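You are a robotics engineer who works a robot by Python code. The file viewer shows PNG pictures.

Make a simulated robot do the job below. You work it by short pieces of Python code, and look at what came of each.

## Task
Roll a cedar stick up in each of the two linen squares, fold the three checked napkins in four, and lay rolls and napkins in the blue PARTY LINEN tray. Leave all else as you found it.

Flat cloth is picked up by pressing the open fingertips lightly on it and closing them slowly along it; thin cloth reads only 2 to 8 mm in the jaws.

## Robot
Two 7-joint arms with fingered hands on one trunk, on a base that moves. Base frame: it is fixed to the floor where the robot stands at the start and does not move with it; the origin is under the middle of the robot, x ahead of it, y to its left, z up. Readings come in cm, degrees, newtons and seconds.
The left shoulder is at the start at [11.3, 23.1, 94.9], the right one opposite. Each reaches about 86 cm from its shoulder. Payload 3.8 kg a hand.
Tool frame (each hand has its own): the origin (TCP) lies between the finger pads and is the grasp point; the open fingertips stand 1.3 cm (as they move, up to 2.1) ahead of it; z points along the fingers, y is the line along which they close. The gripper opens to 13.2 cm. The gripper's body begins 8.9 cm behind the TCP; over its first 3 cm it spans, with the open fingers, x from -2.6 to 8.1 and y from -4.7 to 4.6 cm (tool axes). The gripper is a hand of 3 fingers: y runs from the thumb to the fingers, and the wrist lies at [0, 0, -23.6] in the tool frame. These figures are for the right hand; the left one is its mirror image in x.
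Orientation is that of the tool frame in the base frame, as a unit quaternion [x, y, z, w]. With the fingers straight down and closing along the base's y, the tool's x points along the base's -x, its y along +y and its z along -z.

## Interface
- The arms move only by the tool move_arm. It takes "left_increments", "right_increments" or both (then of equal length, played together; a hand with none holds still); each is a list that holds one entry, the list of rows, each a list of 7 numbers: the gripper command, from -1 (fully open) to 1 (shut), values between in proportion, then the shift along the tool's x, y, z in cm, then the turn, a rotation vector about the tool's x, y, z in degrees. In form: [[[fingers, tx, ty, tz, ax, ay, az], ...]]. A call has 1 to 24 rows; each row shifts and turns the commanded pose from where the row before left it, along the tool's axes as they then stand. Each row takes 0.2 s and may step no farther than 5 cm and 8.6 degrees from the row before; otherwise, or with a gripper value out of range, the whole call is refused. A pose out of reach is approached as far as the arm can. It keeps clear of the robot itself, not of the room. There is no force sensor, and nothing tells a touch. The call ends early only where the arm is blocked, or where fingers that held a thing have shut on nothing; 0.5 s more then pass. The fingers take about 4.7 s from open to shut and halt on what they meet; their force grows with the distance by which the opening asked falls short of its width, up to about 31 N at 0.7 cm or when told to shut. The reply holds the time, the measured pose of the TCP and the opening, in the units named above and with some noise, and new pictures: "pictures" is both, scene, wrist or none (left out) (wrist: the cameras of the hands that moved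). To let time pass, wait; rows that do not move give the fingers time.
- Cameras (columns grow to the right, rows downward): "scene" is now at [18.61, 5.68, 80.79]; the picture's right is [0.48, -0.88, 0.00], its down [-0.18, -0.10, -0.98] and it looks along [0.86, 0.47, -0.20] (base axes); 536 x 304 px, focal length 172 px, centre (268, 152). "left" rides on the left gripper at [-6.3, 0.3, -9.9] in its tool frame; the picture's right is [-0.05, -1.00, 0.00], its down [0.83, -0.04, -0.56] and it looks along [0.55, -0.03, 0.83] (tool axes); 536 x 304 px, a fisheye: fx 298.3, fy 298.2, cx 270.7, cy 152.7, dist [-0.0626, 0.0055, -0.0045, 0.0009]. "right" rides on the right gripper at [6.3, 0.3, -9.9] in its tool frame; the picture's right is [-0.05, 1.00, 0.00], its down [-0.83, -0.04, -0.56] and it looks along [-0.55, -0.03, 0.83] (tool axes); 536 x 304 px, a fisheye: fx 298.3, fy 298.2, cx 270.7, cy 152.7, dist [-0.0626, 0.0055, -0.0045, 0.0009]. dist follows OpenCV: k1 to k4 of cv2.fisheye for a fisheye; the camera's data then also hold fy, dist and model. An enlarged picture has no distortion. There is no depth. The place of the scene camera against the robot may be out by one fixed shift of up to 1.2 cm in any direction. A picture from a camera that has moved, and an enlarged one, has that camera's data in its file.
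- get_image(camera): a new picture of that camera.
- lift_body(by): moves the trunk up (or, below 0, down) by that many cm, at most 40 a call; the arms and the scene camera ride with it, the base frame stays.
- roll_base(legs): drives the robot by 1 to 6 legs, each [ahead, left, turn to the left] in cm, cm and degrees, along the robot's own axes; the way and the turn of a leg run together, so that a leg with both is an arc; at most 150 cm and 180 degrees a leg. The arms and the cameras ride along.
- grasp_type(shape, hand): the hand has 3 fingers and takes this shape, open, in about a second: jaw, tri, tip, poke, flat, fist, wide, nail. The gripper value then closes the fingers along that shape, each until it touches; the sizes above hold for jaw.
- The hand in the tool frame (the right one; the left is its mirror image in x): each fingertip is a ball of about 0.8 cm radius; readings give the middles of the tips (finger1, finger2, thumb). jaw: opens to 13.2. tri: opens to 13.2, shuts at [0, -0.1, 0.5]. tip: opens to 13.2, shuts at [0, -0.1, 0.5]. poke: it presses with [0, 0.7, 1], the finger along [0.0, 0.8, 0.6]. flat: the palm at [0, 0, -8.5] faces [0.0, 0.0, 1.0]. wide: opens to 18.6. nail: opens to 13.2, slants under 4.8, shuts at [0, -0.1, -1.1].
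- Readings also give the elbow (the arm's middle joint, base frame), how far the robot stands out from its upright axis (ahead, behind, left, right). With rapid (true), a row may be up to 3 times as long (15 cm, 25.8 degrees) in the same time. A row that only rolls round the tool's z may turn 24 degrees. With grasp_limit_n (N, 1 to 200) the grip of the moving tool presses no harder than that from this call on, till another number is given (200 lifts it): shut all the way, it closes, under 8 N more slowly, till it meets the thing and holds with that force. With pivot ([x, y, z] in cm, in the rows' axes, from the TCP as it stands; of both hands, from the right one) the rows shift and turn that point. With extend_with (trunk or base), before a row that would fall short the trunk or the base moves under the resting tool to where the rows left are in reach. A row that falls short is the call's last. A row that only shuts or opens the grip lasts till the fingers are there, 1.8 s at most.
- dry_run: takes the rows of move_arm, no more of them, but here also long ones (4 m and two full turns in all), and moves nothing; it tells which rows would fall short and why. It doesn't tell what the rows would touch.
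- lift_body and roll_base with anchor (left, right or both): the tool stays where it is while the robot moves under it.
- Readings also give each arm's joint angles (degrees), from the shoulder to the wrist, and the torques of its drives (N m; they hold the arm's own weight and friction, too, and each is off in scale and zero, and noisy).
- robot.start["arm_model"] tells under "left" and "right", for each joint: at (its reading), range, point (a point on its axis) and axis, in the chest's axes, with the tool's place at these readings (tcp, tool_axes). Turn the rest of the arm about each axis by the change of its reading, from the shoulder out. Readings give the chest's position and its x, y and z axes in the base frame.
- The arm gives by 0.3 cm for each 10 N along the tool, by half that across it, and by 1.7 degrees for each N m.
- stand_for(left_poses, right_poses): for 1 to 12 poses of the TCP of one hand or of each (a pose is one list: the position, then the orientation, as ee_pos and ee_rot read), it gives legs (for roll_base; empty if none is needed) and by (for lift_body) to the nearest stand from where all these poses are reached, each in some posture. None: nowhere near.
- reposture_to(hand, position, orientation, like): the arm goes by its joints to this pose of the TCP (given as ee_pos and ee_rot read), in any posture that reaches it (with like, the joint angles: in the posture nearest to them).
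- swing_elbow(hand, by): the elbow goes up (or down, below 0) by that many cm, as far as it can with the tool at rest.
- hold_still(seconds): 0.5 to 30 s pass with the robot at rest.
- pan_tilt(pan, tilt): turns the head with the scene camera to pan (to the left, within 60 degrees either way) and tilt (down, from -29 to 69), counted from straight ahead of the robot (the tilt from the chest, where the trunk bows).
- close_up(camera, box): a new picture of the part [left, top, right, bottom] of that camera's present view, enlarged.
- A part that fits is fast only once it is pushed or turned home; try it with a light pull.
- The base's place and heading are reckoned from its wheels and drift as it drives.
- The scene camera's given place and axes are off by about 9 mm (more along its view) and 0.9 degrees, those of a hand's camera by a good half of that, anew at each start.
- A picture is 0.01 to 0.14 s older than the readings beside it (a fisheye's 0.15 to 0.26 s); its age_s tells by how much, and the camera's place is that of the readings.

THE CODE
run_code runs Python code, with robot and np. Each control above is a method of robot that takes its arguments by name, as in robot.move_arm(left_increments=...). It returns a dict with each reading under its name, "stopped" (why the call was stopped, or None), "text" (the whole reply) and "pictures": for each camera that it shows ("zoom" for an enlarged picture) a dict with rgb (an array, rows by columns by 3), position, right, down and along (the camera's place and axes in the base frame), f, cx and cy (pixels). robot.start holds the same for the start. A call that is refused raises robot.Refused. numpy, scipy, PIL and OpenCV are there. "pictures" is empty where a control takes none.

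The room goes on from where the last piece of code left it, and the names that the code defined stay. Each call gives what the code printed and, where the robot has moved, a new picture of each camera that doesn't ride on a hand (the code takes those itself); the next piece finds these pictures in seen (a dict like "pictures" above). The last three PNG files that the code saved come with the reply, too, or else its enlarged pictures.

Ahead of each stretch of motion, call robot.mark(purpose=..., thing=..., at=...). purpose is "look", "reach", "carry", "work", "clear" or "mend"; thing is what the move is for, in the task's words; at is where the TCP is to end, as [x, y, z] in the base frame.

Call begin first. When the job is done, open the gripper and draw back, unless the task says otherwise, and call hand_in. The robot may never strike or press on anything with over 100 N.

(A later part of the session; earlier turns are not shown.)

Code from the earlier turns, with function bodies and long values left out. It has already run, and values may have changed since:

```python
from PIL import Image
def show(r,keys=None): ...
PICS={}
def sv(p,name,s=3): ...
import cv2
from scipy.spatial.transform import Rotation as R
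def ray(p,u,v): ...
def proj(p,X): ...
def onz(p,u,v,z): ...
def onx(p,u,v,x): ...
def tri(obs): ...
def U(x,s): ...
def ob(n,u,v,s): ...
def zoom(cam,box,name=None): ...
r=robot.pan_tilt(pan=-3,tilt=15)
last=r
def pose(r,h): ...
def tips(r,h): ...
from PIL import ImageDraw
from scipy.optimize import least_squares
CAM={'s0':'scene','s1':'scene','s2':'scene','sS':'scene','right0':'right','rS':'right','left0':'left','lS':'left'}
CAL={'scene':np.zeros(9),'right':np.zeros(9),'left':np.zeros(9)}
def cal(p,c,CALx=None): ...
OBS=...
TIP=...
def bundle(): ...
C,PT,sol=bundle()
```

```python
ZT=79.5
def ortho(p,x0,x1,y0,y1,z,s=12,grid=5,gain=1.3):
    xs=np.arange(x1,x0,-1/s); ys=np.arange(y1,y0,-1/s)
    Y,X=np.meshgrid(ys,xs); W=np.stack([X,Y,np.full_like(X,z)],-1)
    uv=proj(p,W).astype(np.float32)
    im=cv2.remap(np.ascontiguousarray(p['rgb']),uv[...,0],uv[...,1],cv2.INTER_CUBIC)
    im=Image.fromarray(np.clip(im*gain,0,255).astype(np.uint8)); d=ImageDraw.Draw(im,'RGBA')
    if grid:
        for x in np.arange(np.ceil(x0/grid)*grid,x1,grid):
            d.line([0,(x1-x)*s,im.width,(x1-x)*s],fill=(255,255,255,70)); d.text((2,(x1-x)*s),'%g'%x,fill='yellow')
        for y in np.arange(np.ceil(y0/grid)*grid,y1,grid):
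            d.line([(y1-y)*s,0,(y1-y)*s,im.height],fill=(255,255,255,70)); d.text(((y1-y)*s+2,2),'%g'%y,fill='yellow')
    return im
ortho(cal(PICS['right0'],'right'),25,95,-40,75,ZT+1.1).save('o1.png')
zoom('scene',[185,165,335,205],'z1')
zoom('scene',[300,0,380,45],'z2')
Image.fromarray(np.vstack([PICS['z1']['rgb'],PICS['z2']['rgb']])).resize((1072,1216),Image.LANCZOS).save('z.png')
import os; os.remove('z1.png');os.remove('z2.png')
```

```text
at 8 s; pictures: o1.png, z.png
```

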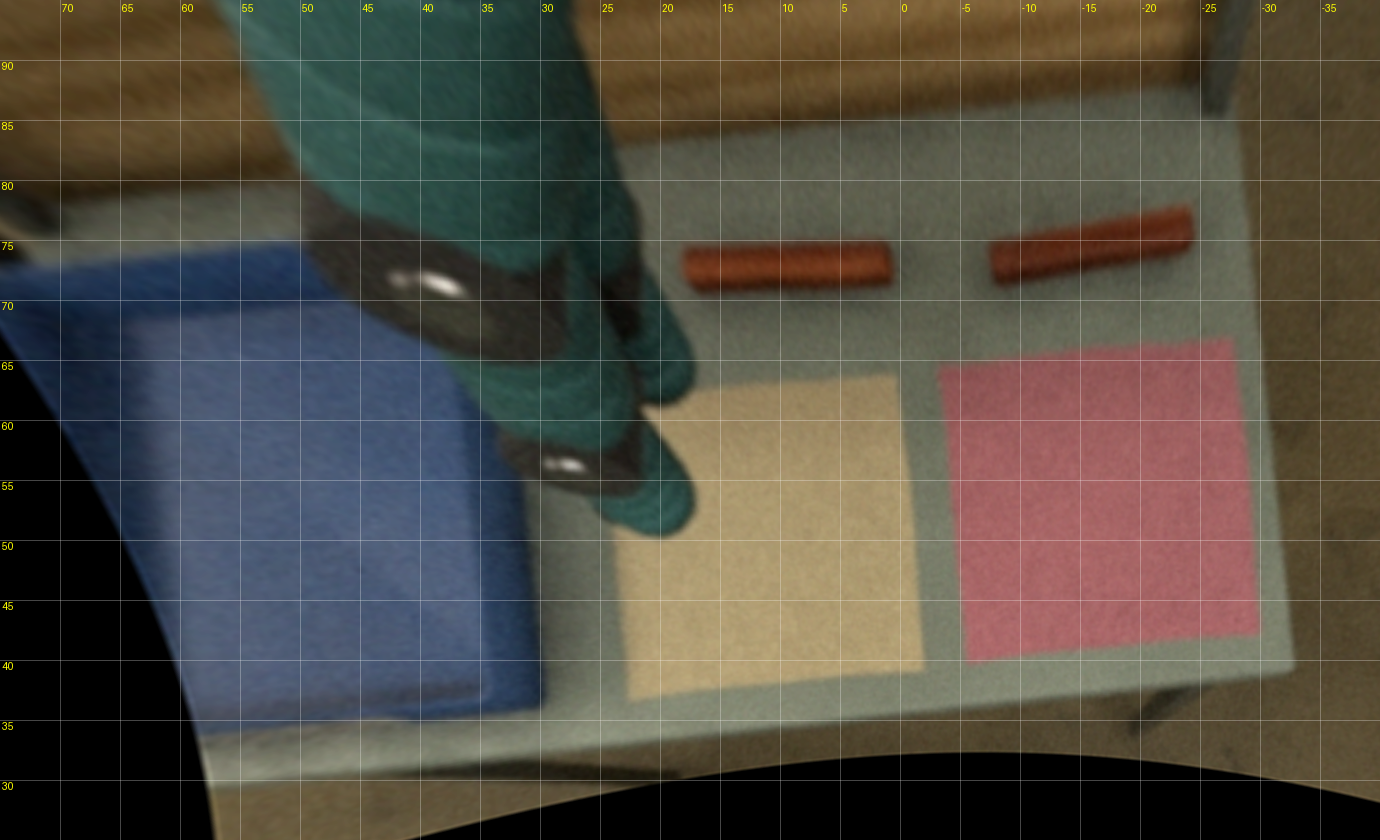

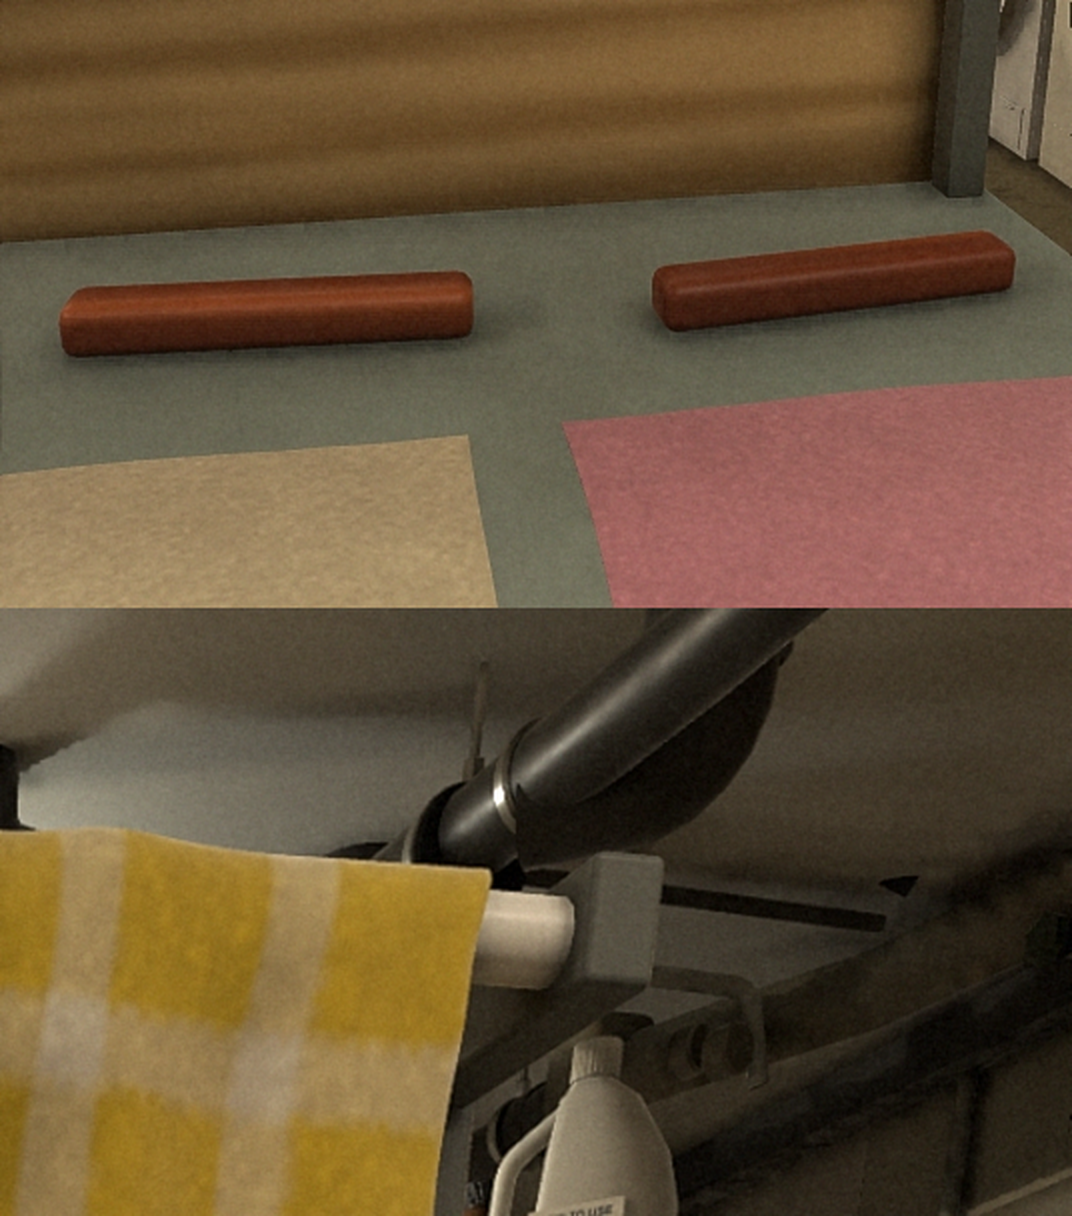

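```python
z1=cal(PICS['z1'],'scene')
def P2(p,u,v,z,s=2): return onz(p,U(u,s),U(v,s),z)
a=P2(z1,66,356,ZT+.1);b=P2(z1,470,336,ZT+.1);print('stickA front bottom',a,b,np.linalg.norm(a-b))
print(onx(z1,U(470,2),U(300,2),b[0]-.2), [P2(z1,465,271,ZT+h) for h in(2.2,2.5,2.8)],[P2(z1,82,287,ZT+h) for h in(2.2,2.5,2.8)])
a=P2(z1,672,331,ZT+.1);b=P2(z1,1012,290,ZT+.1);print('stickB',a,b,np.linalg.norm(a-b))
print([P2(z1,660,267,ZT+h) for h in(2.2,2.5,2.8)],[P2(z1,990,231,ZT+h) for h in(2.2,2.5,2.8)])
print('wall',P2(z1,0,241,ZT),P2(z1,930,182,ZT),'post',P2(z1,948,197,ZT),P2(z1,982,195,ZT))
TH=np.radians(6.1); EA=np.array([np.cos(TH),np.sin(TH),0]); EB=np.array([-np.sin(TH),np.cos(TH),0]); EZ=np.array([0,0,1.])
O=np.array([39.68,-33.04,ZT])
def toT(X): X=np.asarray(X)-O; return np.stack([X@EA,X@EB,X@EZ],-1)
def frT(a,b,h): return O+a*EA+b*EB+h*EZ
def ona(p,u,v,a):
    o,d=ray(p,u,v); return o+d*(a-(o-O)@EA)/(d@EA)
for k,v in PT.items(): print(k,toT(v))
print('wall',toT(P2(z1,0,241,ZT)),toT(P2(z1,930,182,ZT)))
s2=cal(PICS['s2'],'scene');s1=cal(PICS['s1'],'scene')
for n,o in {'redTR':[(s2,U(654,3),U(28,3)),(s1,U(1158,3),U(160,3))],'yelTL':[(s2,U(707,3),U(33,3)),(s1,U(1224,3),U(147,3))],'redBackBR':[(s2,U(666,3),U(226,3)),(s1,U(1145,3),U(347,3))]}.items():
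    X,e=tri(o);print(n,X,toT(X),e)
for u,v in[(700,207),(982,230),(1008,58),(707,33),(293,191),(650,202),(654,28),(680,45)]: print((u,v),toT(ona(s2,U(u,3),U(v,3),39)))
```

```text
stickA front bottom [71.65 17.8  79.6 ] [72.3   0.93 79.6 ] 16.878808076400855
[72.1   0.88 81.42] [array([74.38,  1.16, 81.7 ]), array([73.75,  1.13, 82.  ]), array([73.12,  1.1 , 82.3 ])] [array([73.83, 17.62, 81.7 ]), array([73.21, 17.38, 82.  ]), array([72.58, 17.15, 82.3 ])]
stickB [72.2  -7.87 79.6 ] [ 75.14 -24.3   79.6 ] 16.69138766341158
[array([74.25, -7.55, 81.7 ]), array([73.62, -7.47, 82.  ]), array([72.98, -7.39, 82.3 ])] [array([ 77.22, -23.84,  81.7 ]), array([ 76.55, -23.56,  82.  ]), array([ 75.88, -23.27,  82.3 ])]
wall [84.06 25.3  79.5 ] [ 89.2 -25.1  79.5] post [ 86.88 -25.35  79.5 ] [ 87.06 -27.37  79.5 ]
pNR [3.21 2.54 0.18]
pNL [ 3.22 27.61  0.14]
pFL [28.59 27.37  0.21]
pFR [28.34  2.21  0.22]
bNR [ 3.06 31.17  0.21]
bNL [ 3.17 56.4   0.22]
bFR [28.38 30.99  0.19]
bFL [28.37 56.19  0.21]
tNR [-0.    0.   -0.02]
tNL [ -0.3  102.19   0.02]
trFRtop [38.29 63.15  6.47]
trNLtop [ 3.12 98.26  6.34]
trNRtop [ 3.24 63.17  6.24]
redBL [39.14 65.4  34.9 ]
redBR [37.82 38.   34.88]
yelBL [39.55 33.9  34.75]
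grBR [39.52 70.03 34.37]
wall [50.33 53.29  0.  ] [50.09  2.63  0.  ]
redTR [ 76.19   8.03 127.98] [40.66 36.96 48.48] [0.01, 0.01]
yelTL [ 76.75   3.7  128.04] [40.76 32.59 48.54] [0.03, 0.03]
redBackBR [ 75.5    8.03 112.59] [39.98 37.03 33.09] [0.06, 0.06]
(700, 207) [39.   33.89 34.65]
(982, 230) [39.    6.74 33.43]
(1008, 58) [39.    5.71 47.89]
(707, 33) [39.   32.62 47.76]
(293, 191) [39.   65.34 34.82]
(650, 202) [39.   38.17 34.91]
(654, 28) [39.   36.84 47.78]
(680, 45) [39.   34.85 46.76]
at 8 s; pictures: none, as the robot has not moved
```

```python
a=zoom('scene',[85,0,160,85]);b=zoom('scene',[155,0,230,85])
ims=[zoom('scene',bx)['rgb'] for bx in ([50,30,140,81],[135,32,225,83],[85,-0,175,51],[160,0,250,51],[228,2,318,53],[230,35,320,86])]
im=np.vstack([np.hstack(ims[0:2]),np.hstack(ims[2:4]),np.hstack(ims[4:6])])
Image.fromarray(np.clip(im*1.4,0,255).astype(np.uint8)).resize((1608,1368),Image.LANCZOS).save('z.png')
```

```text
at 8 s; pictures: z.png
```

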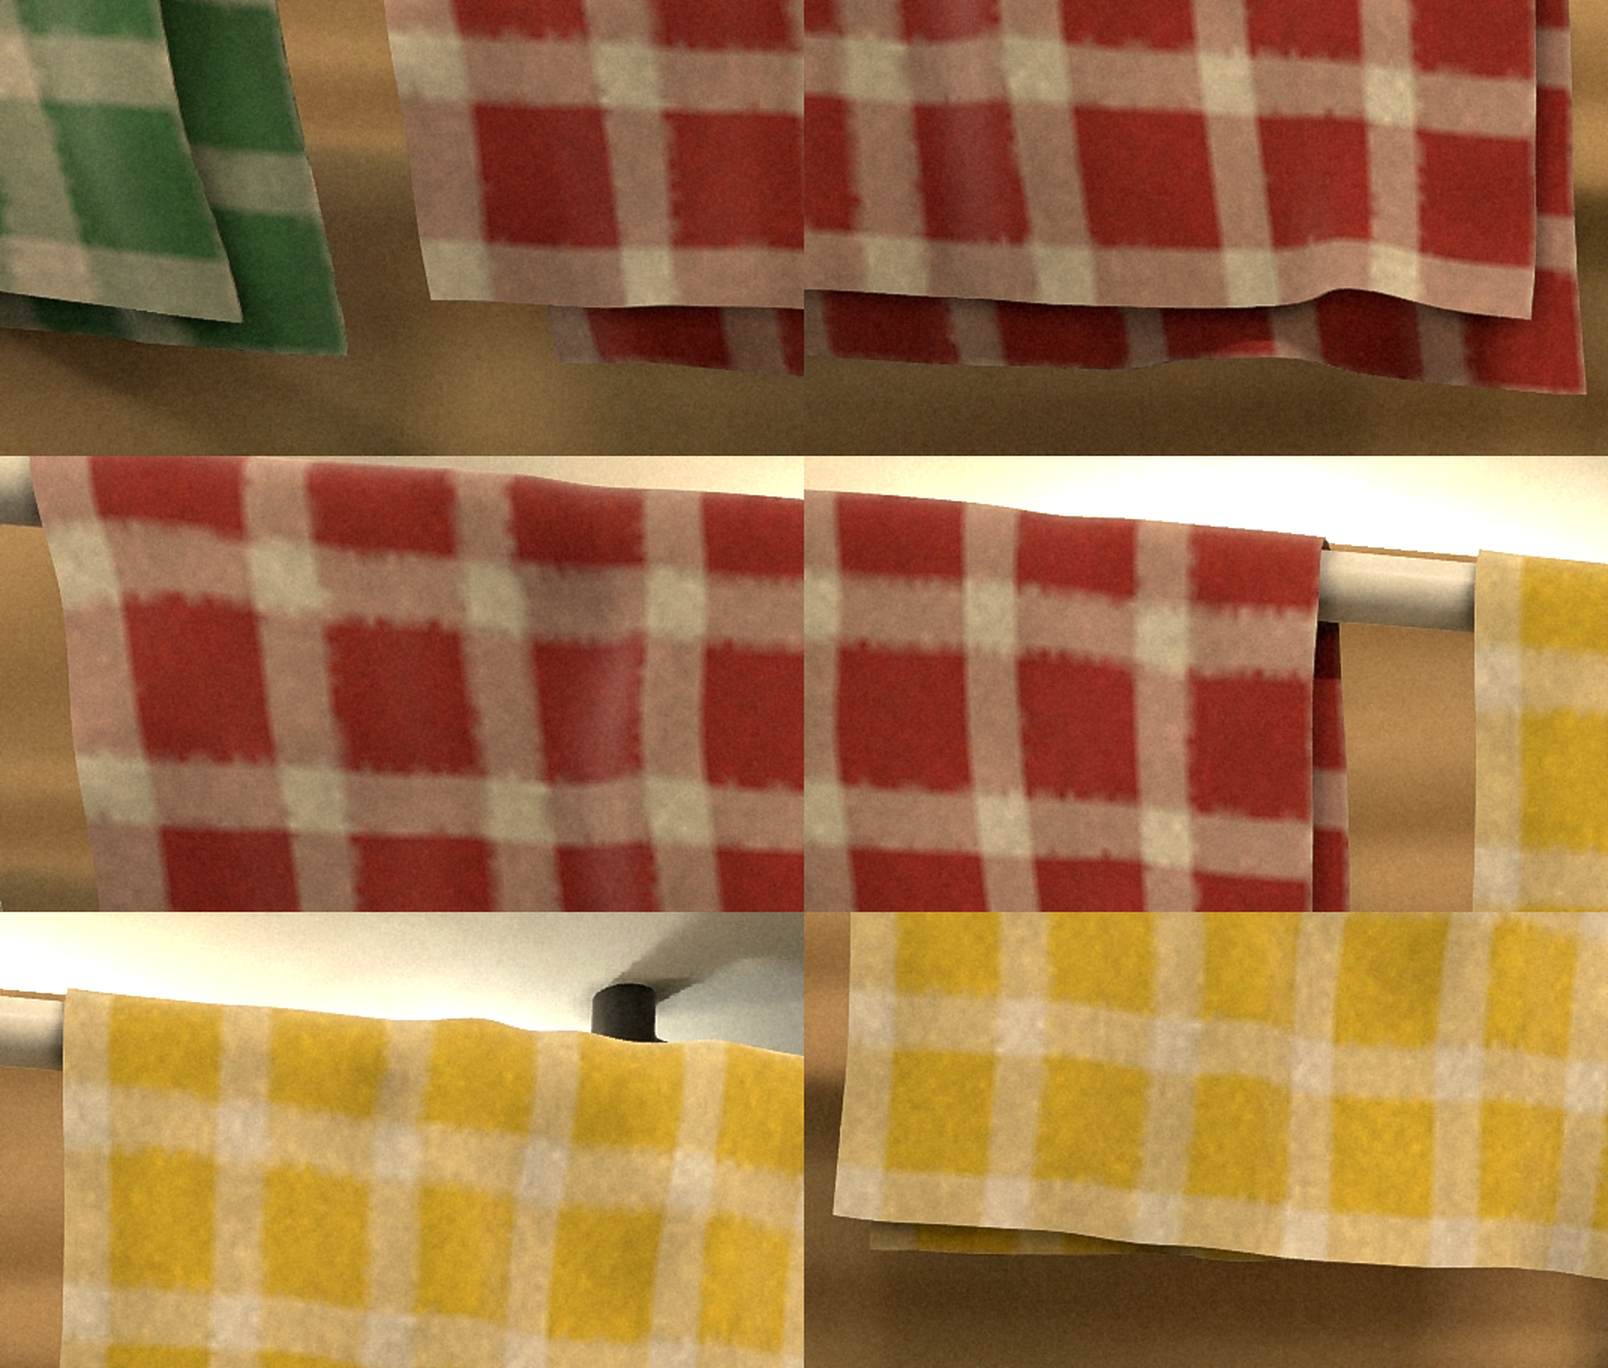

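```python
from scipy.spatial.transform import Slerp
RT=R.from_matrix(np.stack([EA,EB,EZ],1))
def ori(yaw=0,pitch=0,lat=0):
    # table frame; yaw 0: tool y = -a (thumb far), z down. pitch>0: wrist toward robot; lat>0: wrist to the left
    B=R.from_matrix(np.array([[0,-1,0],[-1,0,0],[0,0,-1.]]).T)
    return RT*R.from_euler('x',-lat,degrees=True)*R.from_euler('y',-pitch,degrees=True)*R.from_euler('z',yaw,degrees=True)*B
print(ori().as_matrix(), ori(0,30).apply([0,0,1]), ori(0,0,30).apply([0,0,1]))
CMD={}; OPEN={'left':13.2,'right':13.2}; LOG=[]
def sync(r,hs=('left','right')):
    for h in hs: CMD[h]=pose(r,h)
sync(last)
def g_of(o): return float(np.clip(1-2*o/13.2,-1,1))
def rows_from(h,seq,start=None):
    P,Q=start or CMD[h]; rows=[]
    for p,q,o in seq:
        rows.append([g_of(o)]+list(map(float,Q.inv().apply(p-P)))+list(map(float,np.degrees((Q.inv()*q).as_rotvec())))); P,Q=p,q
    return rows
def path(h,wps,n=None,v=3.5,w=7.5,ease=True,start=None,o0=None):
    # wps: list of (pos, rot, opening or None); smooth spline through them
    from scipy.interpolate import PchipInterpolator
    P,Q=start or CMD[h]; o=OPEN[h] if o0 is None else o0
    Ps=[P];Qs=[Q];Os=[o]
    for p,q,oo in wps:
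        Ps.append(Ps[-1] if p is None else np.array(p,float));Qs.append(Qs[-1] if q is None else q);Os.append(Os[-1] if oo is None else oo)
    c=[0]
    for i in range(1,len(Ps)):
        c.append(c[-1]+max(np.linalg.norm(Ps[i]-Ps[i-1])/v,np.degrees((Qs[i-1].inv()*Qs[i]).magnitude())/w,abs(Os[i]-Os[i-1])/0.55,0.05))
    c=np.array(c); fp=PchipInterpolator(c,np.array(Ps)); sl=Slerp(c,R.concatenate(Qs))
    N=n or int(np.ceil(c[-1]))+(2 if ease else 0)
    while True:
        wt=np.ones(N)
        if ease and N>=4: wt[0]=.45;wt[-1]=.35;wt[1]=.85;wt[-2]=.7
        s=np.clip(np.cumsum(wt)/wt.sum()*c[-1],0,c[-1])
        seq=[(fp(t),sl(t),float(np.interp(t,c,Os))) for t in s]
        rw=np.array(rows_from(h,seq,(P,Q)))
        if np.linalg.norm(rw[:,1:4],axis=1).max()<4.9 and np.linalg.norm(rw[:,4:],axis=1).max()<8.5: return seq
        if n: raise ValueError('n too small')
        N+=1
def both(wl,wr,**k):
    n=max(len(path('left',wl,**k)),len(path('right',wr,**k)))
    while True:
        try: return dict(left=path('left',wl,n=n,**k),right=path('right',wr,n=n,**k))
        except ValueError: n+=1
def status(r,hs=('left','right')):
    for h in hs:
        P,Q=pose(r,h); e=toT(P)-toT(CMD[h][0])
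        print(h,'T',toT(P),'err',e,'rot err %.1f'%np.degrees((Q.inv()*CMD[h][1]).magnitude()),'gap',r[h+'_finger_gap'],'q',r[h+'_joint angles'],'\n   tips',np.array(r[h+'_fingertips']).tolist(),'tipH',toT(tips(r,h))[:,2],'tq',r[h+'_joint torques'])
    print('t',r['time_s'],'stopped',r['stopped'],'chest',r['chest position'])
def go(left=None,right=None,quiet=False,**kw):
    global last
    S={h:s for h,s in(('left',left),('right',right)) if s is not None}
    N=len(next(iter(S.values()))); nc=int(np.ceil(N/24)); k=int(np.ceil(N/nc))
    for i in range(0,N,k):
        a={h+'_increments':[rows_from(h,s[i:i+k])] for h,s in S.items()}
        r=robot.move_arm(**a,**kw); last=r; LOG.append(r)
        for h,s in S.items():
            p,q,o=s[i:i+k][-1]; CMD[h]=(np.array(p),q); OPEN[h]=o
        if r['stopped']:
            print('STOPPED',r['text']); break
    if not quiet: status(r,S.keys())
    return r
def dry(left=None,right=None):
    S={h:s for h,s in(('left',left),('right',right)) if s is not None}
    a={}
    for h,s in S.items():
        if len(s)>24: s=[s[int(round(i))] for i in np.linspace(0,len(s)-1,24)]
        a[h+'_increments']=[rows_from(h,s)]
    r=robot.dry_run(**a); print(r['text']); return r
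AM=robot.start['arm_model']
def fk(h,q,chest):
    m=AM[h]; T=np.eye(4); pts=[]
    for i in range(7):
        ax=np.array(m['axis'][i]);ax/=np.linalg.norm(ax);pt=np.array(m['point'][i])
        pts.append(T[:3,:3]@pt+T[:3,3])
        Rm=R.from_rotvec(ax*np.radians(q[i]-m['at'][i])).as_matrix(); A=np.eye(4);A[:3,:3]=Rm;A[:3,3]=pt-Rm@pt; T=T@A
    p=T[:3,:3]@np.array(m['tcp'])+T[:3,3]; Rm=T[:3,:3]@np.array(m['tool_axes']).T
    cp,cR=chest
    return cp+cR@p,R.from_matrix(cR@Rm),[cp+cR@x for x in pts]
def chest_of(r): return np.array(r['chest position']),np.array(r['chest axes']).T
for h in('left','right'):
    p,q,pts=fk(h,last[h+'_joint angles'],chest_of(last)); print(p,q.as_quat(),pose(last,h)[0],pts[1],pts[3],pts[5])
def ik(h,P,Q,chest,q0):
    rg=np.array(AM[h]['range']); q0=np.clip(np.array(q0,float),rg[:,0]+1,rg[:,1]-1)
    def f(q):
        p,qq,_=fk(h,q,chest); return np.r_[p-P,np.degrees((qq.inv()*Q).as_rotvec())*.5,(q-q0)*0.004]
    s=least_squares(f,q0,bounds=(rg[:,0],rg[:,1])); return s.x,np.linalg.norm(s.fun[:6])
def chest_at(a,b,z=117.36):
    cp,cR=chest_of(last); Rz=RT.as_matrix(); base=frT(a,b,-ZT)
    return base+Rz@np.array([-0.72,0,z]),Rz@cR
ch=chest_at(-22.5,29.3)
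for h,b,sg in(('left',43.6,1),('right',15,-1)):
    q=last[h+'_joint angles']
    for nm,P,Q in[('pre',frT(32,b,8),ori(0,25)),('stick',frT(37.5,b,1.8),ori(0,7)),('set',frT(17.8,b,2),ori(0,7)),('pinchB',frT(25.5,43.6+sg*7,1.5),ori()),('pinchP',frT(25.5,15+sg*7,1.5),ori()),('overP',frT(15,15+sg*7,3),ori(0,50)),('grip',frT(17.8,b,2),ori(0,-10)),('turn',frT(15,b,3),ori(0,70))]:
        q,e=ik(h,P,Q,ch,q); print(h,nm,q.round(),round(e,2),toT(fk(h,q,ch)[2][3]))
```

```text
[[ 0.11 -0.99  0.  ]
 [-0.99 -0.11 -0.  ]
 [ 0.    0.   -1.  ]] [ 0.5   0.05 -0.87] [ 0.05 -0.5  -0.87]
[ 50.31  15.87 120.35] [-0.  1.  0.  0.] [ 50.3   15.87 120.41] [  3.67  23.44 119.37] [ 31.17  35.35 131.62] [ 50.2   15.87 143.98]
[ 34.65 -13.16 124.71] [-0.  1. -0. -0.] [ 34.62 -13.14 124.76] [  3.63 -23.39 119.5 ] [ 28.06 -38.58 134.34] [ 34.84 -13.05 148.34]
left pre [  66.   46.  -55.  103. -132.   85.   64.] 0.01 [ 6.75 69.24 27.44]
left stick [  72.   31.  -54.   62. -119.   84.   41.] 0.01 [10.17 60.76 26.91]
left set [  54.   46.  -53.  116. -124.   96.   71.] 0.0 [ 3.04 70.92 22.75]
left pinchB [  58.   48.  -49.   94. -114.   93.   49.] 0.0 [ 4.04 71.43 25.01]
left pinchP [  76.    8.  -57.   63. -122.   93.   63.] 0.0 [ 9.89 47.52 25.17]
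left overP [  77.   10.  -95.  110. -164.  107.  117.] 0.01 [ 9.56 48.43 24.16]
left grip [  63.   45.  -57.  101. -104.   96.   64.] 0.0 [ 6.03 68.95 25.5 ]
left turn [  98.   10. -146.  129. -164.  115.  172.] 1.19 [12.52 47.   34.  ]
right pre [ 93.  53. -92. 104.  62. -62. -99.] 0.01 [ 9.48 -9.94 40.15]
right stick [  86.   37.  -84.   63.   85.  -68. -134.] 0.01 [12.   -2.58 33.88]
right set [ 80.  55. -85. 117.  68. -73. -97.] 0.0 [  7.55 -12.54  34.49]
right pinchB [  88.   13.  -79.   63.   80.  -79. -111.] 0.01 [12.12 10.53 31.19]
right pinchP [  77.   57.  -79.   94.   82.  -74. -125.] 0.0 [  6.74 -13.56  33.95]
right overP [ 43.  65. -79. 142.  -9. -84. -83.] 0.01 [ -5.25 -20.96  25.36]
right grip [  59.   42.  -51.  100.   72. -101. -118.] 0.01 [ 5.16 -9.7  23.22]
right turn [ 39.  47. -87. 131. -41. -95. -82.] 0.01 [ -5.02 -14.32  16.55]
at 8 s; pictures: none, as the robot has not moved
```

```python
ch0=chest_of(last)
q0=np.array(last['left_joint angles'])
for tgt in ([42,22,98],[38,28,100],[45,16,95],[36,22,96]):
    P=np.array(tgt,float);Q=RT.inv()*ori(0,25)
    q1,e=ik('left',P,Q,ch0,[70,50,-70,110,55,-75,-105]); print(tgt,q1.round(),e)
    for t in np.linspace(0,1,9):
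        p,qq,pts=fk('left',q0+(q1-q0)*t,ch0); d=P-CMD['left'][0];d/=np.linalg.norm(d)
        print('  ',p,'dev %.0f'%np.linalg.norm(np.cross(p-CMD['left'][0],d)),'wrist',pts[5])
```

```text
[42, 22, 98] [  76.   78.  -59.  137.   69.  -83. -102.] 0.0018553431583824582
   [ 50.31  15.87 120.35] dev 0 wrist [ 50.2   15.87 143.98]
   [ 48.19   5.69 119.42] dev 10 wrist [ 49.44  16.63 140.32]
   [ 45.49  -1.89 123.39] dev 18 wrist [ 48.2   17.42 136.74]
   [ 45.61  -5.05 129.21] dev 20 wrist [ 46.51  18.21 133.28]
   [ 49.52  -3.94 132.36] dev 17 wrist [ 44.38  19.   129.98]
   [ 54.84   0.2  129.31] dev 13 wrist [ 41.83  19.78 126.9 ]
   [ 57.19   6.19 119.87] dev 11 wrist [ 38.89  20.54 124.08]
   [ 52.97  13.49 107.56] dev 9 wrist [ 35.61  21.28 121.57]
   [42. 22. 98.] dev 0 wrist [ 32.01  22.   119.41]
[38, 28, 100] [  75.   97.  -59.  144.   76.  -73. -108.] 0.0035564851080555526
   [ 50.31  15.87 120.35] dev 0 wrist [ 50.2   15.87 143.98]
   [ 47.83   7.49 119.74] dev 8 wrist [ 49.15  18.28 140.73]
   [ 44.95   1.41 123.78] dev 14 wrist [ 47.54  20.48 137.49]
   [ 44.71  -0.7  129.62] dev 16 wrist [ 45.39  22.45 134.33]
   [ 48.01   1.18 133.02] dev 12 wrist [ 42.73  24.15 131.29]
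   [ 52.72   6.   130.59] dev 5 wrist [ 39.62  25.55 128.43]
   [ 54.65  12.59 121.81] dev 3 wrist [ 36.1   26.67 125.8 ]
   [ 50.03  20.1  109.79] dev 5 wrist [ 32.21  27.48 123.44]
   [ 38.  28. 100.] dev 0 wrist [ 28.02  28.   121.41]
[45, 16, 95] [ 78.  62. -63. 128.  62. -87. -98.] 0.001223917641461122
   [ 50.31  15.87 120.35] dev 0 wrist [ 50.2   15.87 143.98]
   [ 48.58   4.58 118.88] dev 11 wrist [ 49.8   15.38 139.86]
   [ 46.14  -4.1  122.25] dev 20 wrist [ 48.94  15.05 135.81]
   [ 46.52  -8.35 127.54] dev 25 wrist [ 47.61  14.85 131.89]
   [ 50.76  -8.22 130.18] dev 24 wrist [ 45.84  14.81 128.17]
   [ 56.41  -4.89 126.66] dev 21 wrist [ 43.65  14.9  124.72]
   [ 59.04   0.5  116.85] dev 18 wrist [ 41.09  15.13 121.57]
   [ 55.18   7.49 104.45] dev 12 wrist [ 38.19  15.5  118.79]
   [45. 16. 95.] dev 0 wrist [ 35.01  16.   116.42]
[36, 22, 96] [  43.   54.  -21.  144.   58. -115. -112.] 1.286332810119501
   [ 50.31  15.87 120.35] dev 0 wrist [ 50.2   15.87 143.98]
   [ 48.11   2.31 118.87] dev 14 wrist [ 49.58  15.19 138.62]
   [ 44.96  -6.45 124.62] dev 23 wrist [ 48.06  15.06 133.88]
   [ 45.74  -8.06 132.3 ] dev 24 wrist [ 45.82  15.44 129.79]
   [ 50.91  -4.17 135.17] dev 18 wrist [ 42.99  16.26 126.33]
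   [ 56.32   1.86 129.74] dev 11 wrist [ 39.7   17.43 123.43]
   [ 56.68   7.89 117.77] dev 10 wrist [ 36.01  18.86 121.06]
   [ 49.57  14.13 104.68] dev 9 wrist [ 31.97  20.42 119.14]
   [37.04 21.98 95.95] dev 1 wrist [ 27.62  21.99 117.62]
at 8 s; pictures: none, as the robot has not moved
```

```python
Qr=RT.inv()*ori(0,28)
s=path('right',[([44,-17,106],RT.inv()*ori(35,12),9),([53,-15,90],Qr,5.0)])
print(len(s)); d=dry(right=s)
```

```text
26
every row is in reach
right fingertips at the last pose, as now bent (base frame): [[46.8, -16.2, 86.1], [46.8, -13.8, 86.1], [59.9, -15.0, 93.2]]
at 8 s; pictures: scene
```

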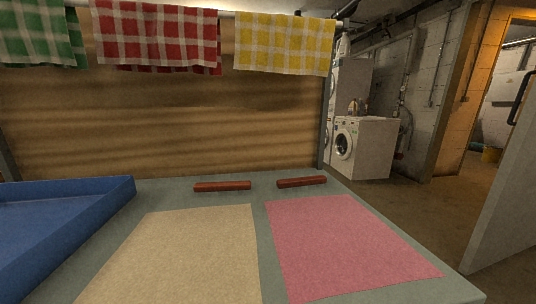

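```python
s=path('right',[([44,-17,106],RT.inv()*ori(-40,12),9),([53,-15,90],Qr,5.0)])
print(len(s))
robot.mark(purpose="reach",thing="cedar stick",at=[53,-15,90])
r=go(right=s)
qr=r['right_joint angles']
ch0=chest_of(last)
P=np.array([50,18,92.]);q1,e=ik('left',P,Qr,ch0,[75,55,-70,110,50,-75,-105]); print(q1,e)
q0=np.array(r['left_joint angles'])
for t in np.linspace(0,1,9):
    p,qq,pts=fk('left',q0+(q1-q0)*t,ch0); d=P-CMD['left'][0];d/=np.linalg.norm(d)
    print('  ',p,'dev %.0f'%np.linalg.norm(np.cross(p-CMD['left'][0],d)),'wrist',pts[5])
print('right wrist',fk('right',qr,ch0)[2][5])
```

```text
17
right T [15.21 16.56 10.51] err [0.04 0.04 0.01] rot err 0.2 gap 4.36 q [87.5, 57.3, -83.1, 111.2, 57.0, -69.8, -98.6] 
   tips [[1.2, 2.92, 0.54], [-1.23, 2.87, 0.5], [0.1, -2.74, 0.32]] tipH [ 8.67  8.72 11.51] tq [14.96, 5.19, 6.6, 0.09, -0.4, 0.02, 0.09]
t 11.6 stopped None chest [-0.61, 0.01, 117.33]
[  75.85   62.94  -67.35  120.     55.47  -78.67 -103.25] 0.0006174861306643094
   [ 50.28  15.79 120.42] dev 0 wrist [ 50.12  15.81 144.05]
   [ 49.14   5.46 118.38] dev 11 wrist [ 50.32  15.8  139.6 ]
   [ 47.61  -2.7  120.78] dev 19 wrist [ 50.03  15.88 135.17]
   [ 48.72  -6.86 125.1 ] dev 22 wrist [ 49.26  16.06 130.85]
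   [ 53.34  -6.7  127.29] dev 22 wrist [ 48.02  16.31 126.68]
   [ 59.34  -3.04 123.99] dev 21 wrist [ 46.33  16.65 122.74]
   [ 62.63   2.89 114.68] dev 18 wrist [ 44.22  17.05 119.08]
   [ 59.71  10.11 102.33] dev 12 wrist [ 41.73  17.5  115.77]
   [50. 18. 92.] dev 0 wrist [ 38.91  18.   112.86]
right wrist [ 41.94 -14.95 110.85]
at 12 s; pictures: scene
```

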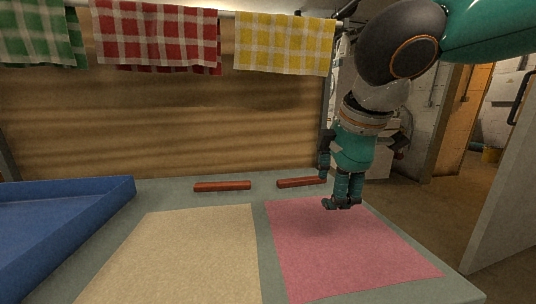

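```python
robot.mark(purpose="reach",thing="cedar stick",at=[47,23,93])
P=np.array([47,23,93.]);q1,e=ik('left',P,Qr,ch0,[75,60,-70,120,55,-75,-105]); print(q1,e)
try:
    r=robot.reposture_to(hand='left',position=P.tolist(),orientation=Qr.as_quat().tolist(),like=q1.tolist()); last=r
    CMD['left']=(P,Qr); status(r)
except robot.Refused as e: print(e)
a=zoom('scene',[295,150,405,215]); b=robot.get_image(camera='right')['pictures']['right']; PICS['r1']=b;CAM['r1']='right'
Image.fromarray(np.clip(np.vstack([a['rgb'],b['rgb']])*1.5,0,255).astype(np.uint8)).resize((1072,1216),Image.LANCZOS).save('z.png')
```

```text
[  73.83   74.6   -67.1   127.86   57.79  -74.32 -104.47] 0.0008266745143441013
left T [13.23 55.   13.48] err [-0.    0.05 -0.02] rot err 0.2 gap 13.2 q [73.5, 74.7, -66.5, 127.9, 58.0, -74.5, -104.9] 
   tips [[-1.18, 7.42, 0.44], [1.26, 7.38, 0.56], [0.02, -7.54, 0.38]] tipH [ 9.62  9.53 16.67] tq [13.04, 4.32, 6.12, 0.69, -0.55, -0.09, 0.11]
right T [15.23 16.52 10.51] err [0.07 0.   0.01] rot err 0.2 gap 4.96 q [87.7, 57.4, -83.0, 111.3, 57.0, -69.9, -98.5] 
   tips [[1.2, 3.3, 0.48], [-1.18, 3.29, 0.53], [0.02, -3.41, 0.36]] tipH [ 8.54  8.49 11.79] tq [14.79, 4.81, 6.37, -0.44, -0.35, 0.07, 0.06]
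t 16.8 stopped None chest [-0.57, -0.0, 117.29]
at 17 s; pictures: scene, z.png
```

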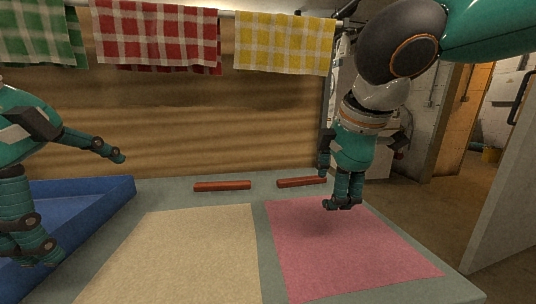

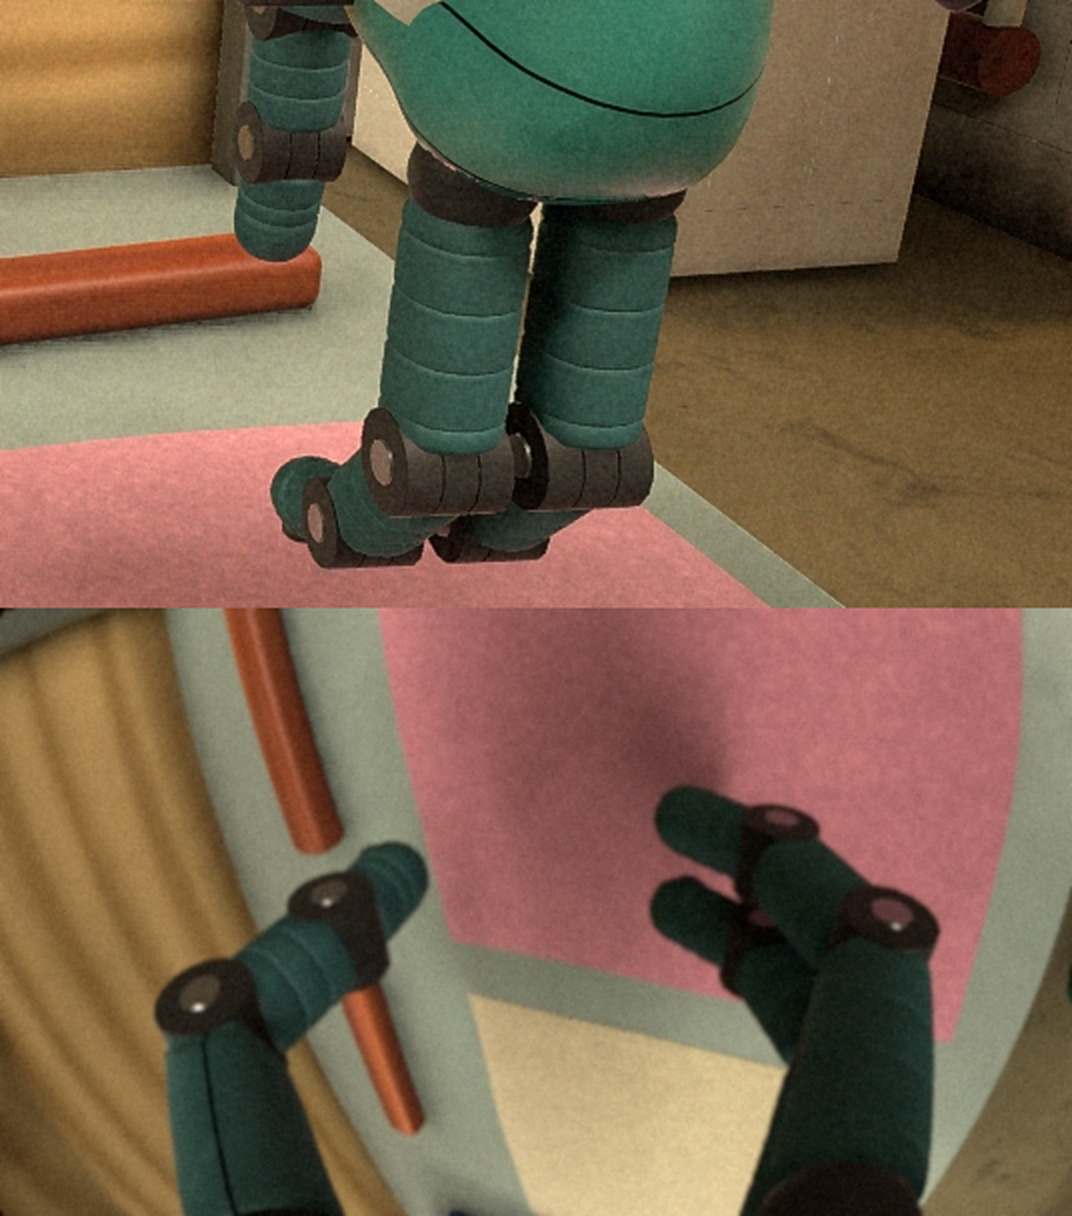

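```python
def intool(p,r,h,u,v,x):
    P,Q=pose(r,h); o,d=ray(p,u,v); o=Q.inv().apply(o-P); d=Q.inv().apply(d); return o+d*(x-o[0])/d[0]
p=cal(PICS['r1'],'right')
for n,u,v,x in[('f tip',692,820,1.2),('f dip',783,818,2.2),('f pip',892,912,2.3),('t tip',393,877,0),('t dip',324,893,1.0),('t pip',198,993,1.1)]:
    print(n,intool(p,last,'right',U(u,2),U(v-608,2),x))
p=cal(PICS['right0'],'right'); r0=dict(right_ee_pos=[34.62,-13.14,124.76],right_ee_rot=[-0.001,1,-0.002,-0.006])
for n,u,v,x in[('f tip',1279,315,1.2),('f dip',1338,340,2.2),('f pip',1392,478,2.3),('t tip',358,412,0),('t dip',305,443,1.0),('t pip',280,588,1.1)]:
    print(n,intool(p,r0,'right',U(u,3),U(v,3),x))
```

```text
f tip [1.2  3.02 0.15]
f dip [ 2.2   4.19 -1.83]
f pip [ 2.3   4.77 -4.93]
t tip [ 0.   -3.47  0.41]
t dip [ 1.   -4.23 -1.72]
t pip [ 1.1  -5.67 -4.67]
f tip [1.2  7.29 0.27]
f dip [ 2.2   6.56 -2.44]
f pip [ 2.3   5.51 -5.32]
t tip [ 0.   -7.37  0.63]
t dip [ 1.   -6.76 -1.83]
t pip [ 1.1  -5.51 -4.86]
at 17 s; pictures: none, as the robot has not moved
```

```python
def base_of(r): return np.array(r['robot x, y, heading'],float)
def drive(a,b,**kw):
    global last
    x,y,hd=base_of(last); T=frT(a,b,0); dth=np.degrees(TH)-hd
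    d=R.from_euler('z',-(hd+dth/2),degrees=True).apply([T[0]-x,T[1]-y,0])
    r=robot.roll_base(legs=[[float(d[0]),float(d[1]),float(dth)]],**kw)
    x2,y2,hd2=base_of(r); 
    last=r; sync(r); print('base',toT([x2,y2,ZT])[:2],hd2,r['stopped'],r['stands out']); return r
robot.mark(purpose="reach",thing="cedar sticks",at=frT(32,15,10.5).tolist())
r=drive(-22.5,29.3); status(r)
r=robot.pan_tilt(pan=0,tilt=33); last=r
PICS['s3']=r['pictures']['scene']; sv(PICS['s3'],'s3')
def hp(h,name=None):
    p=robot.get_image(camera=h)['pictures'][h]
    if name: PICS[name]=p
    return p
def stack(ps,name,gain=1.5,s=2,cols=1):
    a=[p['rgb'] if isinstance(p,dict) else p for p in ps]
    while len(a)%cols: a.append(a[0]*0)
    im=np.vstack([np.hstack(a[i:i+cols]) for i in range(0,len(a),cols)])
    im=Image.fromarray(np.clip(im*gain,0,255).astype(np.uint8)); im.resize((int(im.width*s),int(im.height*s)),Image.LANCZOS).save(name+'.png')
stack([hp('left','l2'),hp('right','r2')],'h')
```

```text
base [-23.12  29.94] 5.8 None [58.0, 28.0, 56.0, 48.0]
left T [24.15 52.52 13.46] err [0. 0. 0.] rot err 0.0 gap 13.2 q [73.5, 74.7, -66.4, 127.9, 58.0, -74.5, -104.8] 
   tips [[-1.18, 7.42, 0.44], [1.26, 7.38, 0.56], [0.02, -7.54, 0.38]] tipH [ 9.6   9.51 16.65] tq [12.91, 4.77, 6.15, 1.03, -0.46, -0.15, 0.07]
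right T [30.19 14.5  10.43] err [0. 0. 0.] rot err 0.0 gap 4.96 q [87.6, 57.4, -83.0, 111.3, 57.0, -69.9, -98.5] 
   tips [[1.2, 3.3, 0.48], [-1.18, 3.29, 0.53], [0.02, -3.41, 0.36]] tipH [ 8.46  8.42 11.71] tq [15.28, 5.11, 6.72, -0.04, -0.34, 0.05, 0.04]
t 18.5 stopped None chest [13.29, -6.2, 117.29]
at 20 s; pictures: scene, s3.png, h.png
```

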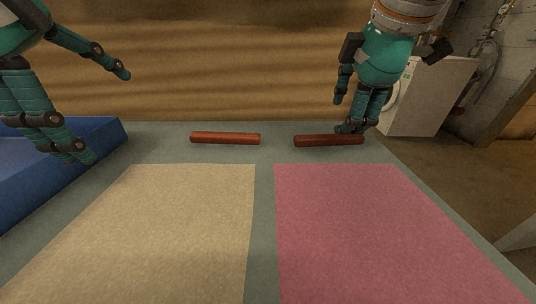

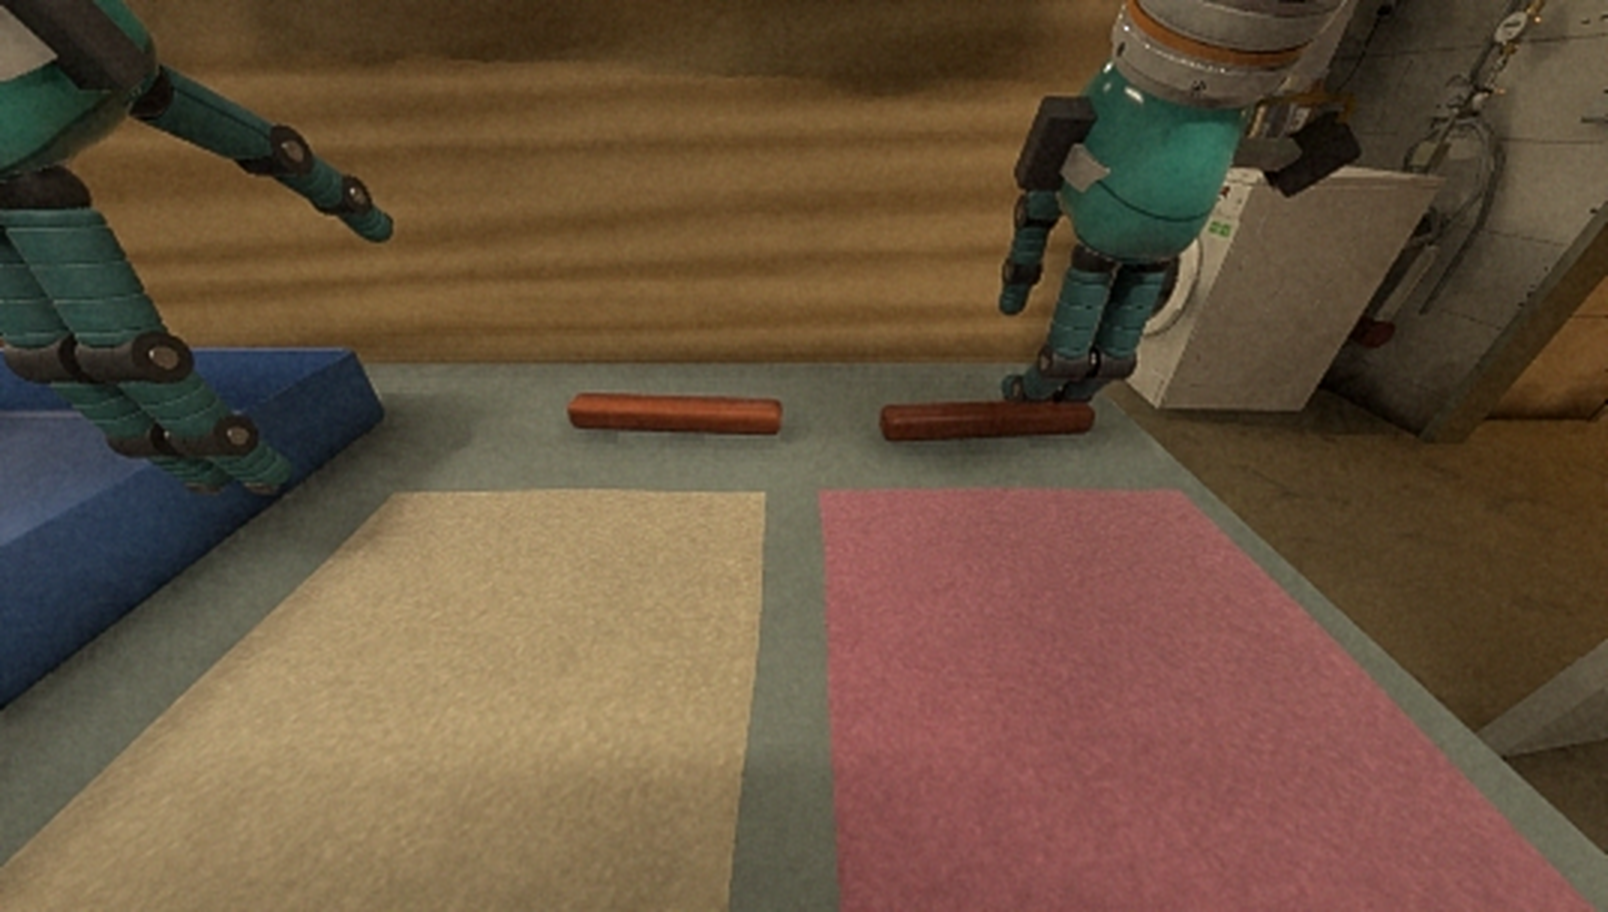

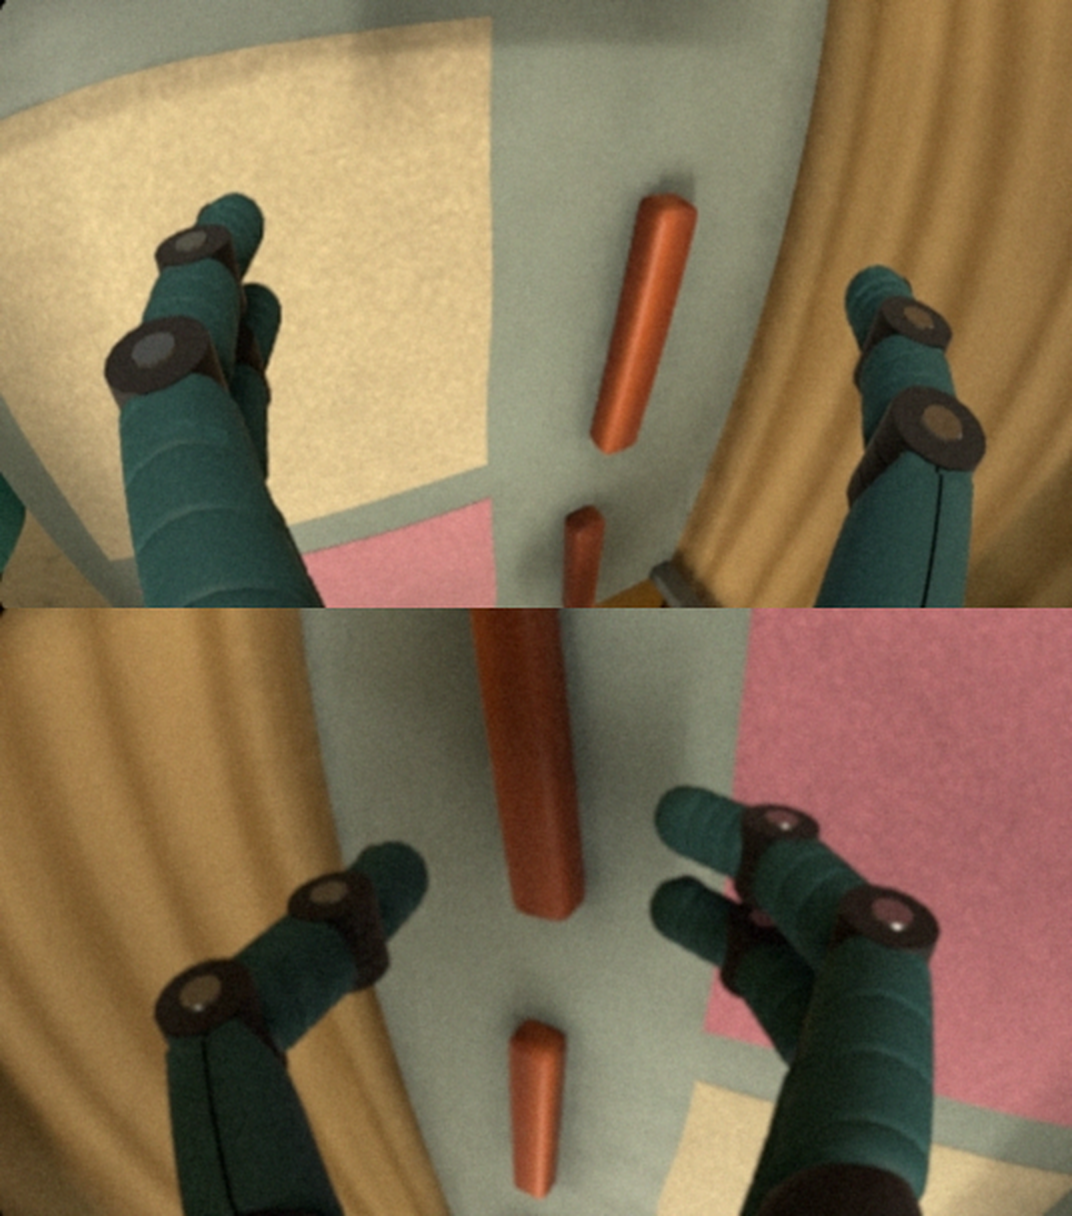

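```python
CAM.update(s3='scene',l2='left',r2='right'); STAND={n:0 for n in CAM}; STAND.update(s3=1,l2=1,r2=1)
OBS['pFL'][1].extend([('r1',451,941-608,2),('s3',819,490,3),('l2',491,498,2),('r2',704,1031-608,2)])
OBS['pFR'][1].extend([('s3',1183,490,3)])
OBS['bFR'][1].extend([('r1',468,993-608,2),('s3',765,492,3),('l2',487,464,2),('r2',696,1081-608,2)])
OBS['bFL'][1].extend([('s3',394,493,3),('l2',492,16,2)])
OBS['bNR'][1].extend([('l2',107,562,2)])
OBS['pNL'][1].extend([('r1',949,1042-608,2)])
OBS['trFRtop'][1].append(('s3',353,350,3))
rr=[x for x in LOG][-1]
TIP.append((PICS['r2'],'right',tips(last,'right'),[(688,819-608),(683,909-608),(394,875-608)],2,3.))
TIP.append((PICS['s3'],'scene',tips(last,'left')[[2]],[(375,224)],3,1.5))
TIP.append((PICS['s3'],'scene',tips(last,'right')[[2]],[(1011,302)],3,1.5))
def shift(p,e,c):
    q=dict(p); Rz=R.from_euler('z',e[2],degrees=True)
    q['position']=Rz.apply(p['position']-c)+c+[e[0],e[1],0]
    for k in('right','down','along'): q[k]=Rz.apply(p[k])
    return q
def bundle(ref):
    names=list(OBS); pn=[n for n in CAM if CAM[n]!='scene']; st=sorted(set(STAND.values())-{ref}); c=np.array([10,0,0.])
    X0=[PT[n] for n in names]; i1=28+3*len(names); i2=i1+6*len(pn)
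    x0=np.r_[CAL['scene'],CAL['right'],CAL['left'],79.7,np.ravel(X0),np.zeros(6*len(pn)+3*len(st))]
    def un(x): return {'scene':x[:9],'right':x[9:18],'left':x[18:27]}
    def f(x):
        C=un(x); X=x[28:i1].reshape(-1,3); E=x[i1:i2].reshape(-1,6); SE=dict(zip(st,x[i2:].reshape(-1,3))); res=list(x[i2:]/1.)
        P={n:cal(PICS[n],CAM[n],C) for n in CAM}
        for n,e in zip(pn,E): P[n]=cal(P[n],'e',{'e':np.r_[e,0,0,0]}); res+=list(e/0.15)
        for n in P:
            if STAND[n]!=ref: P[n]=shift(P[n],SE[STAND[n]],c)
        for n,Xi in zip(names,X):
            if OBS[n][0]: res.append((Xi[2]-x[27]+(0.2 if n[0]=='t' else 0))/0.1)
            for pic,u,v,s in OBS[n][1]: res+=list((proj(P[pic],Xi)-[U(u,s),U(v,s)])/0.7)
        for p,cc,T,uv,s,sg in TIP: res+=list(((proj(cal(p,cc,C),T)-U(np.array(uv),s))/sg).ravel())
        res+=list(x[:9]/np.array([.6,.6,.6,.5,.5,.8,.6,.6,.6]))
        for k in(9,18): res+=list(x[k:k+9]/np.array([.4,.4,.4,.3,.3,.5,.2,.2,.2]))
        return np.array(res)
    s=least_squares(f,x0,loss='soft_l1'); print('cost',s.cost,len(s.fun))
    x=s.x; print(un(x),'cloth z',x[27],'stand',x[i2:]); print(dict(zip(pn,x[i1:i2].reshape(-1,6))))
    return un(x),dict(zip(names,x[28:i1].reshape(-1,3))),s
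C,PT,sol=bundle(1); CAL.update(C)
for k,v in PT.items(): print(k,toT(v))
for p,c,T,uv,s,sg in TIP: print((proj(cal(p,c),T)-U(np.array(uv),s)).ravel())
```

```text
cost 37.93458779814451 264
{'scene': array([-1.1 ,  0.9 ,  0.17,  0.23,  0.41,  1.43,  0.12, -0.31, -0.53]), 'right': array([-0.73,  0.28, -0.14,  0.03,  0.14, -0.99,  0.01, -0.08,  0.08]), 'left': array([-0.67, -0.09,  0.3 , -0.59, -0.06, -0.03, -0.02,  0.06, -0.03])} cloth z 79.8437390495141 stand [-0.22  0.55 -0.41]
{'right0': array([-0.03,  0.09,  0.08,  0.14,  0.02, -0.06]), 'rS': array([-0.01,  0.1 ,  0.06,  0.14,  0.02, -0.05]), 'left0': array([-0.04,  0.01,  0.08,  0.06,  0.02,  0.09]), 'lS': array([-0.01, -0.04,  0.02, -0.04,  0.02,  0.2 ]), 'r1': array([-0.02, -0.07, -0.14, -0.08, -0.08,  0.08]), 'l2': array([-0.02,  0.04, -0.08, -0.02,  0.03, -0.03]), 'r2': array([ 0.05, -0.04, -0.01, -0.08, -0.09,  0.04])}
pNR [2.52 2.98 0.32]
pNL [ 2.64 28.05  0.39]
pFL [27.95 27.57  0.33]
pFR [27.59  2.48  0.37]
bNR [ 2.56 31.58  0.36]
bNL [ 2.87 56.72  0.35]
bFR [27.8  31.18  0.31]
bFL [27.98 56.26  0.36]
tNR [-0.7   0.46  0.11]
tNL [ -0.26 102.37   0.15]
trFRtop [38.04 63.23  6.51]
trNLtop [ 3.14 98.5   6.4 ]
trNRtop [ 3.02 63.5   6.29]
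redBL [38.82 65.4  34.92]
redBR [37.25 38.09 34.89]
yelBL [38.93 33.99 34.76]
grBR [39.23 70.02 34.39]
[-1.77 -0.43 -1.97 -1.01 -4.02  3.01]
[-4.63 -1.75 -1.51 -0.35  4.26  0.12]
[ 0.47  1.71  0.07  0.86 -0.68  2.19]
[ 4.02 -0.38  1.96  0.05 -0.83  3.42]
[-2.14 -0.1 ]
[ 2.41 -0.54]
at 20 s; pictures: none, as the robot has not moved
```

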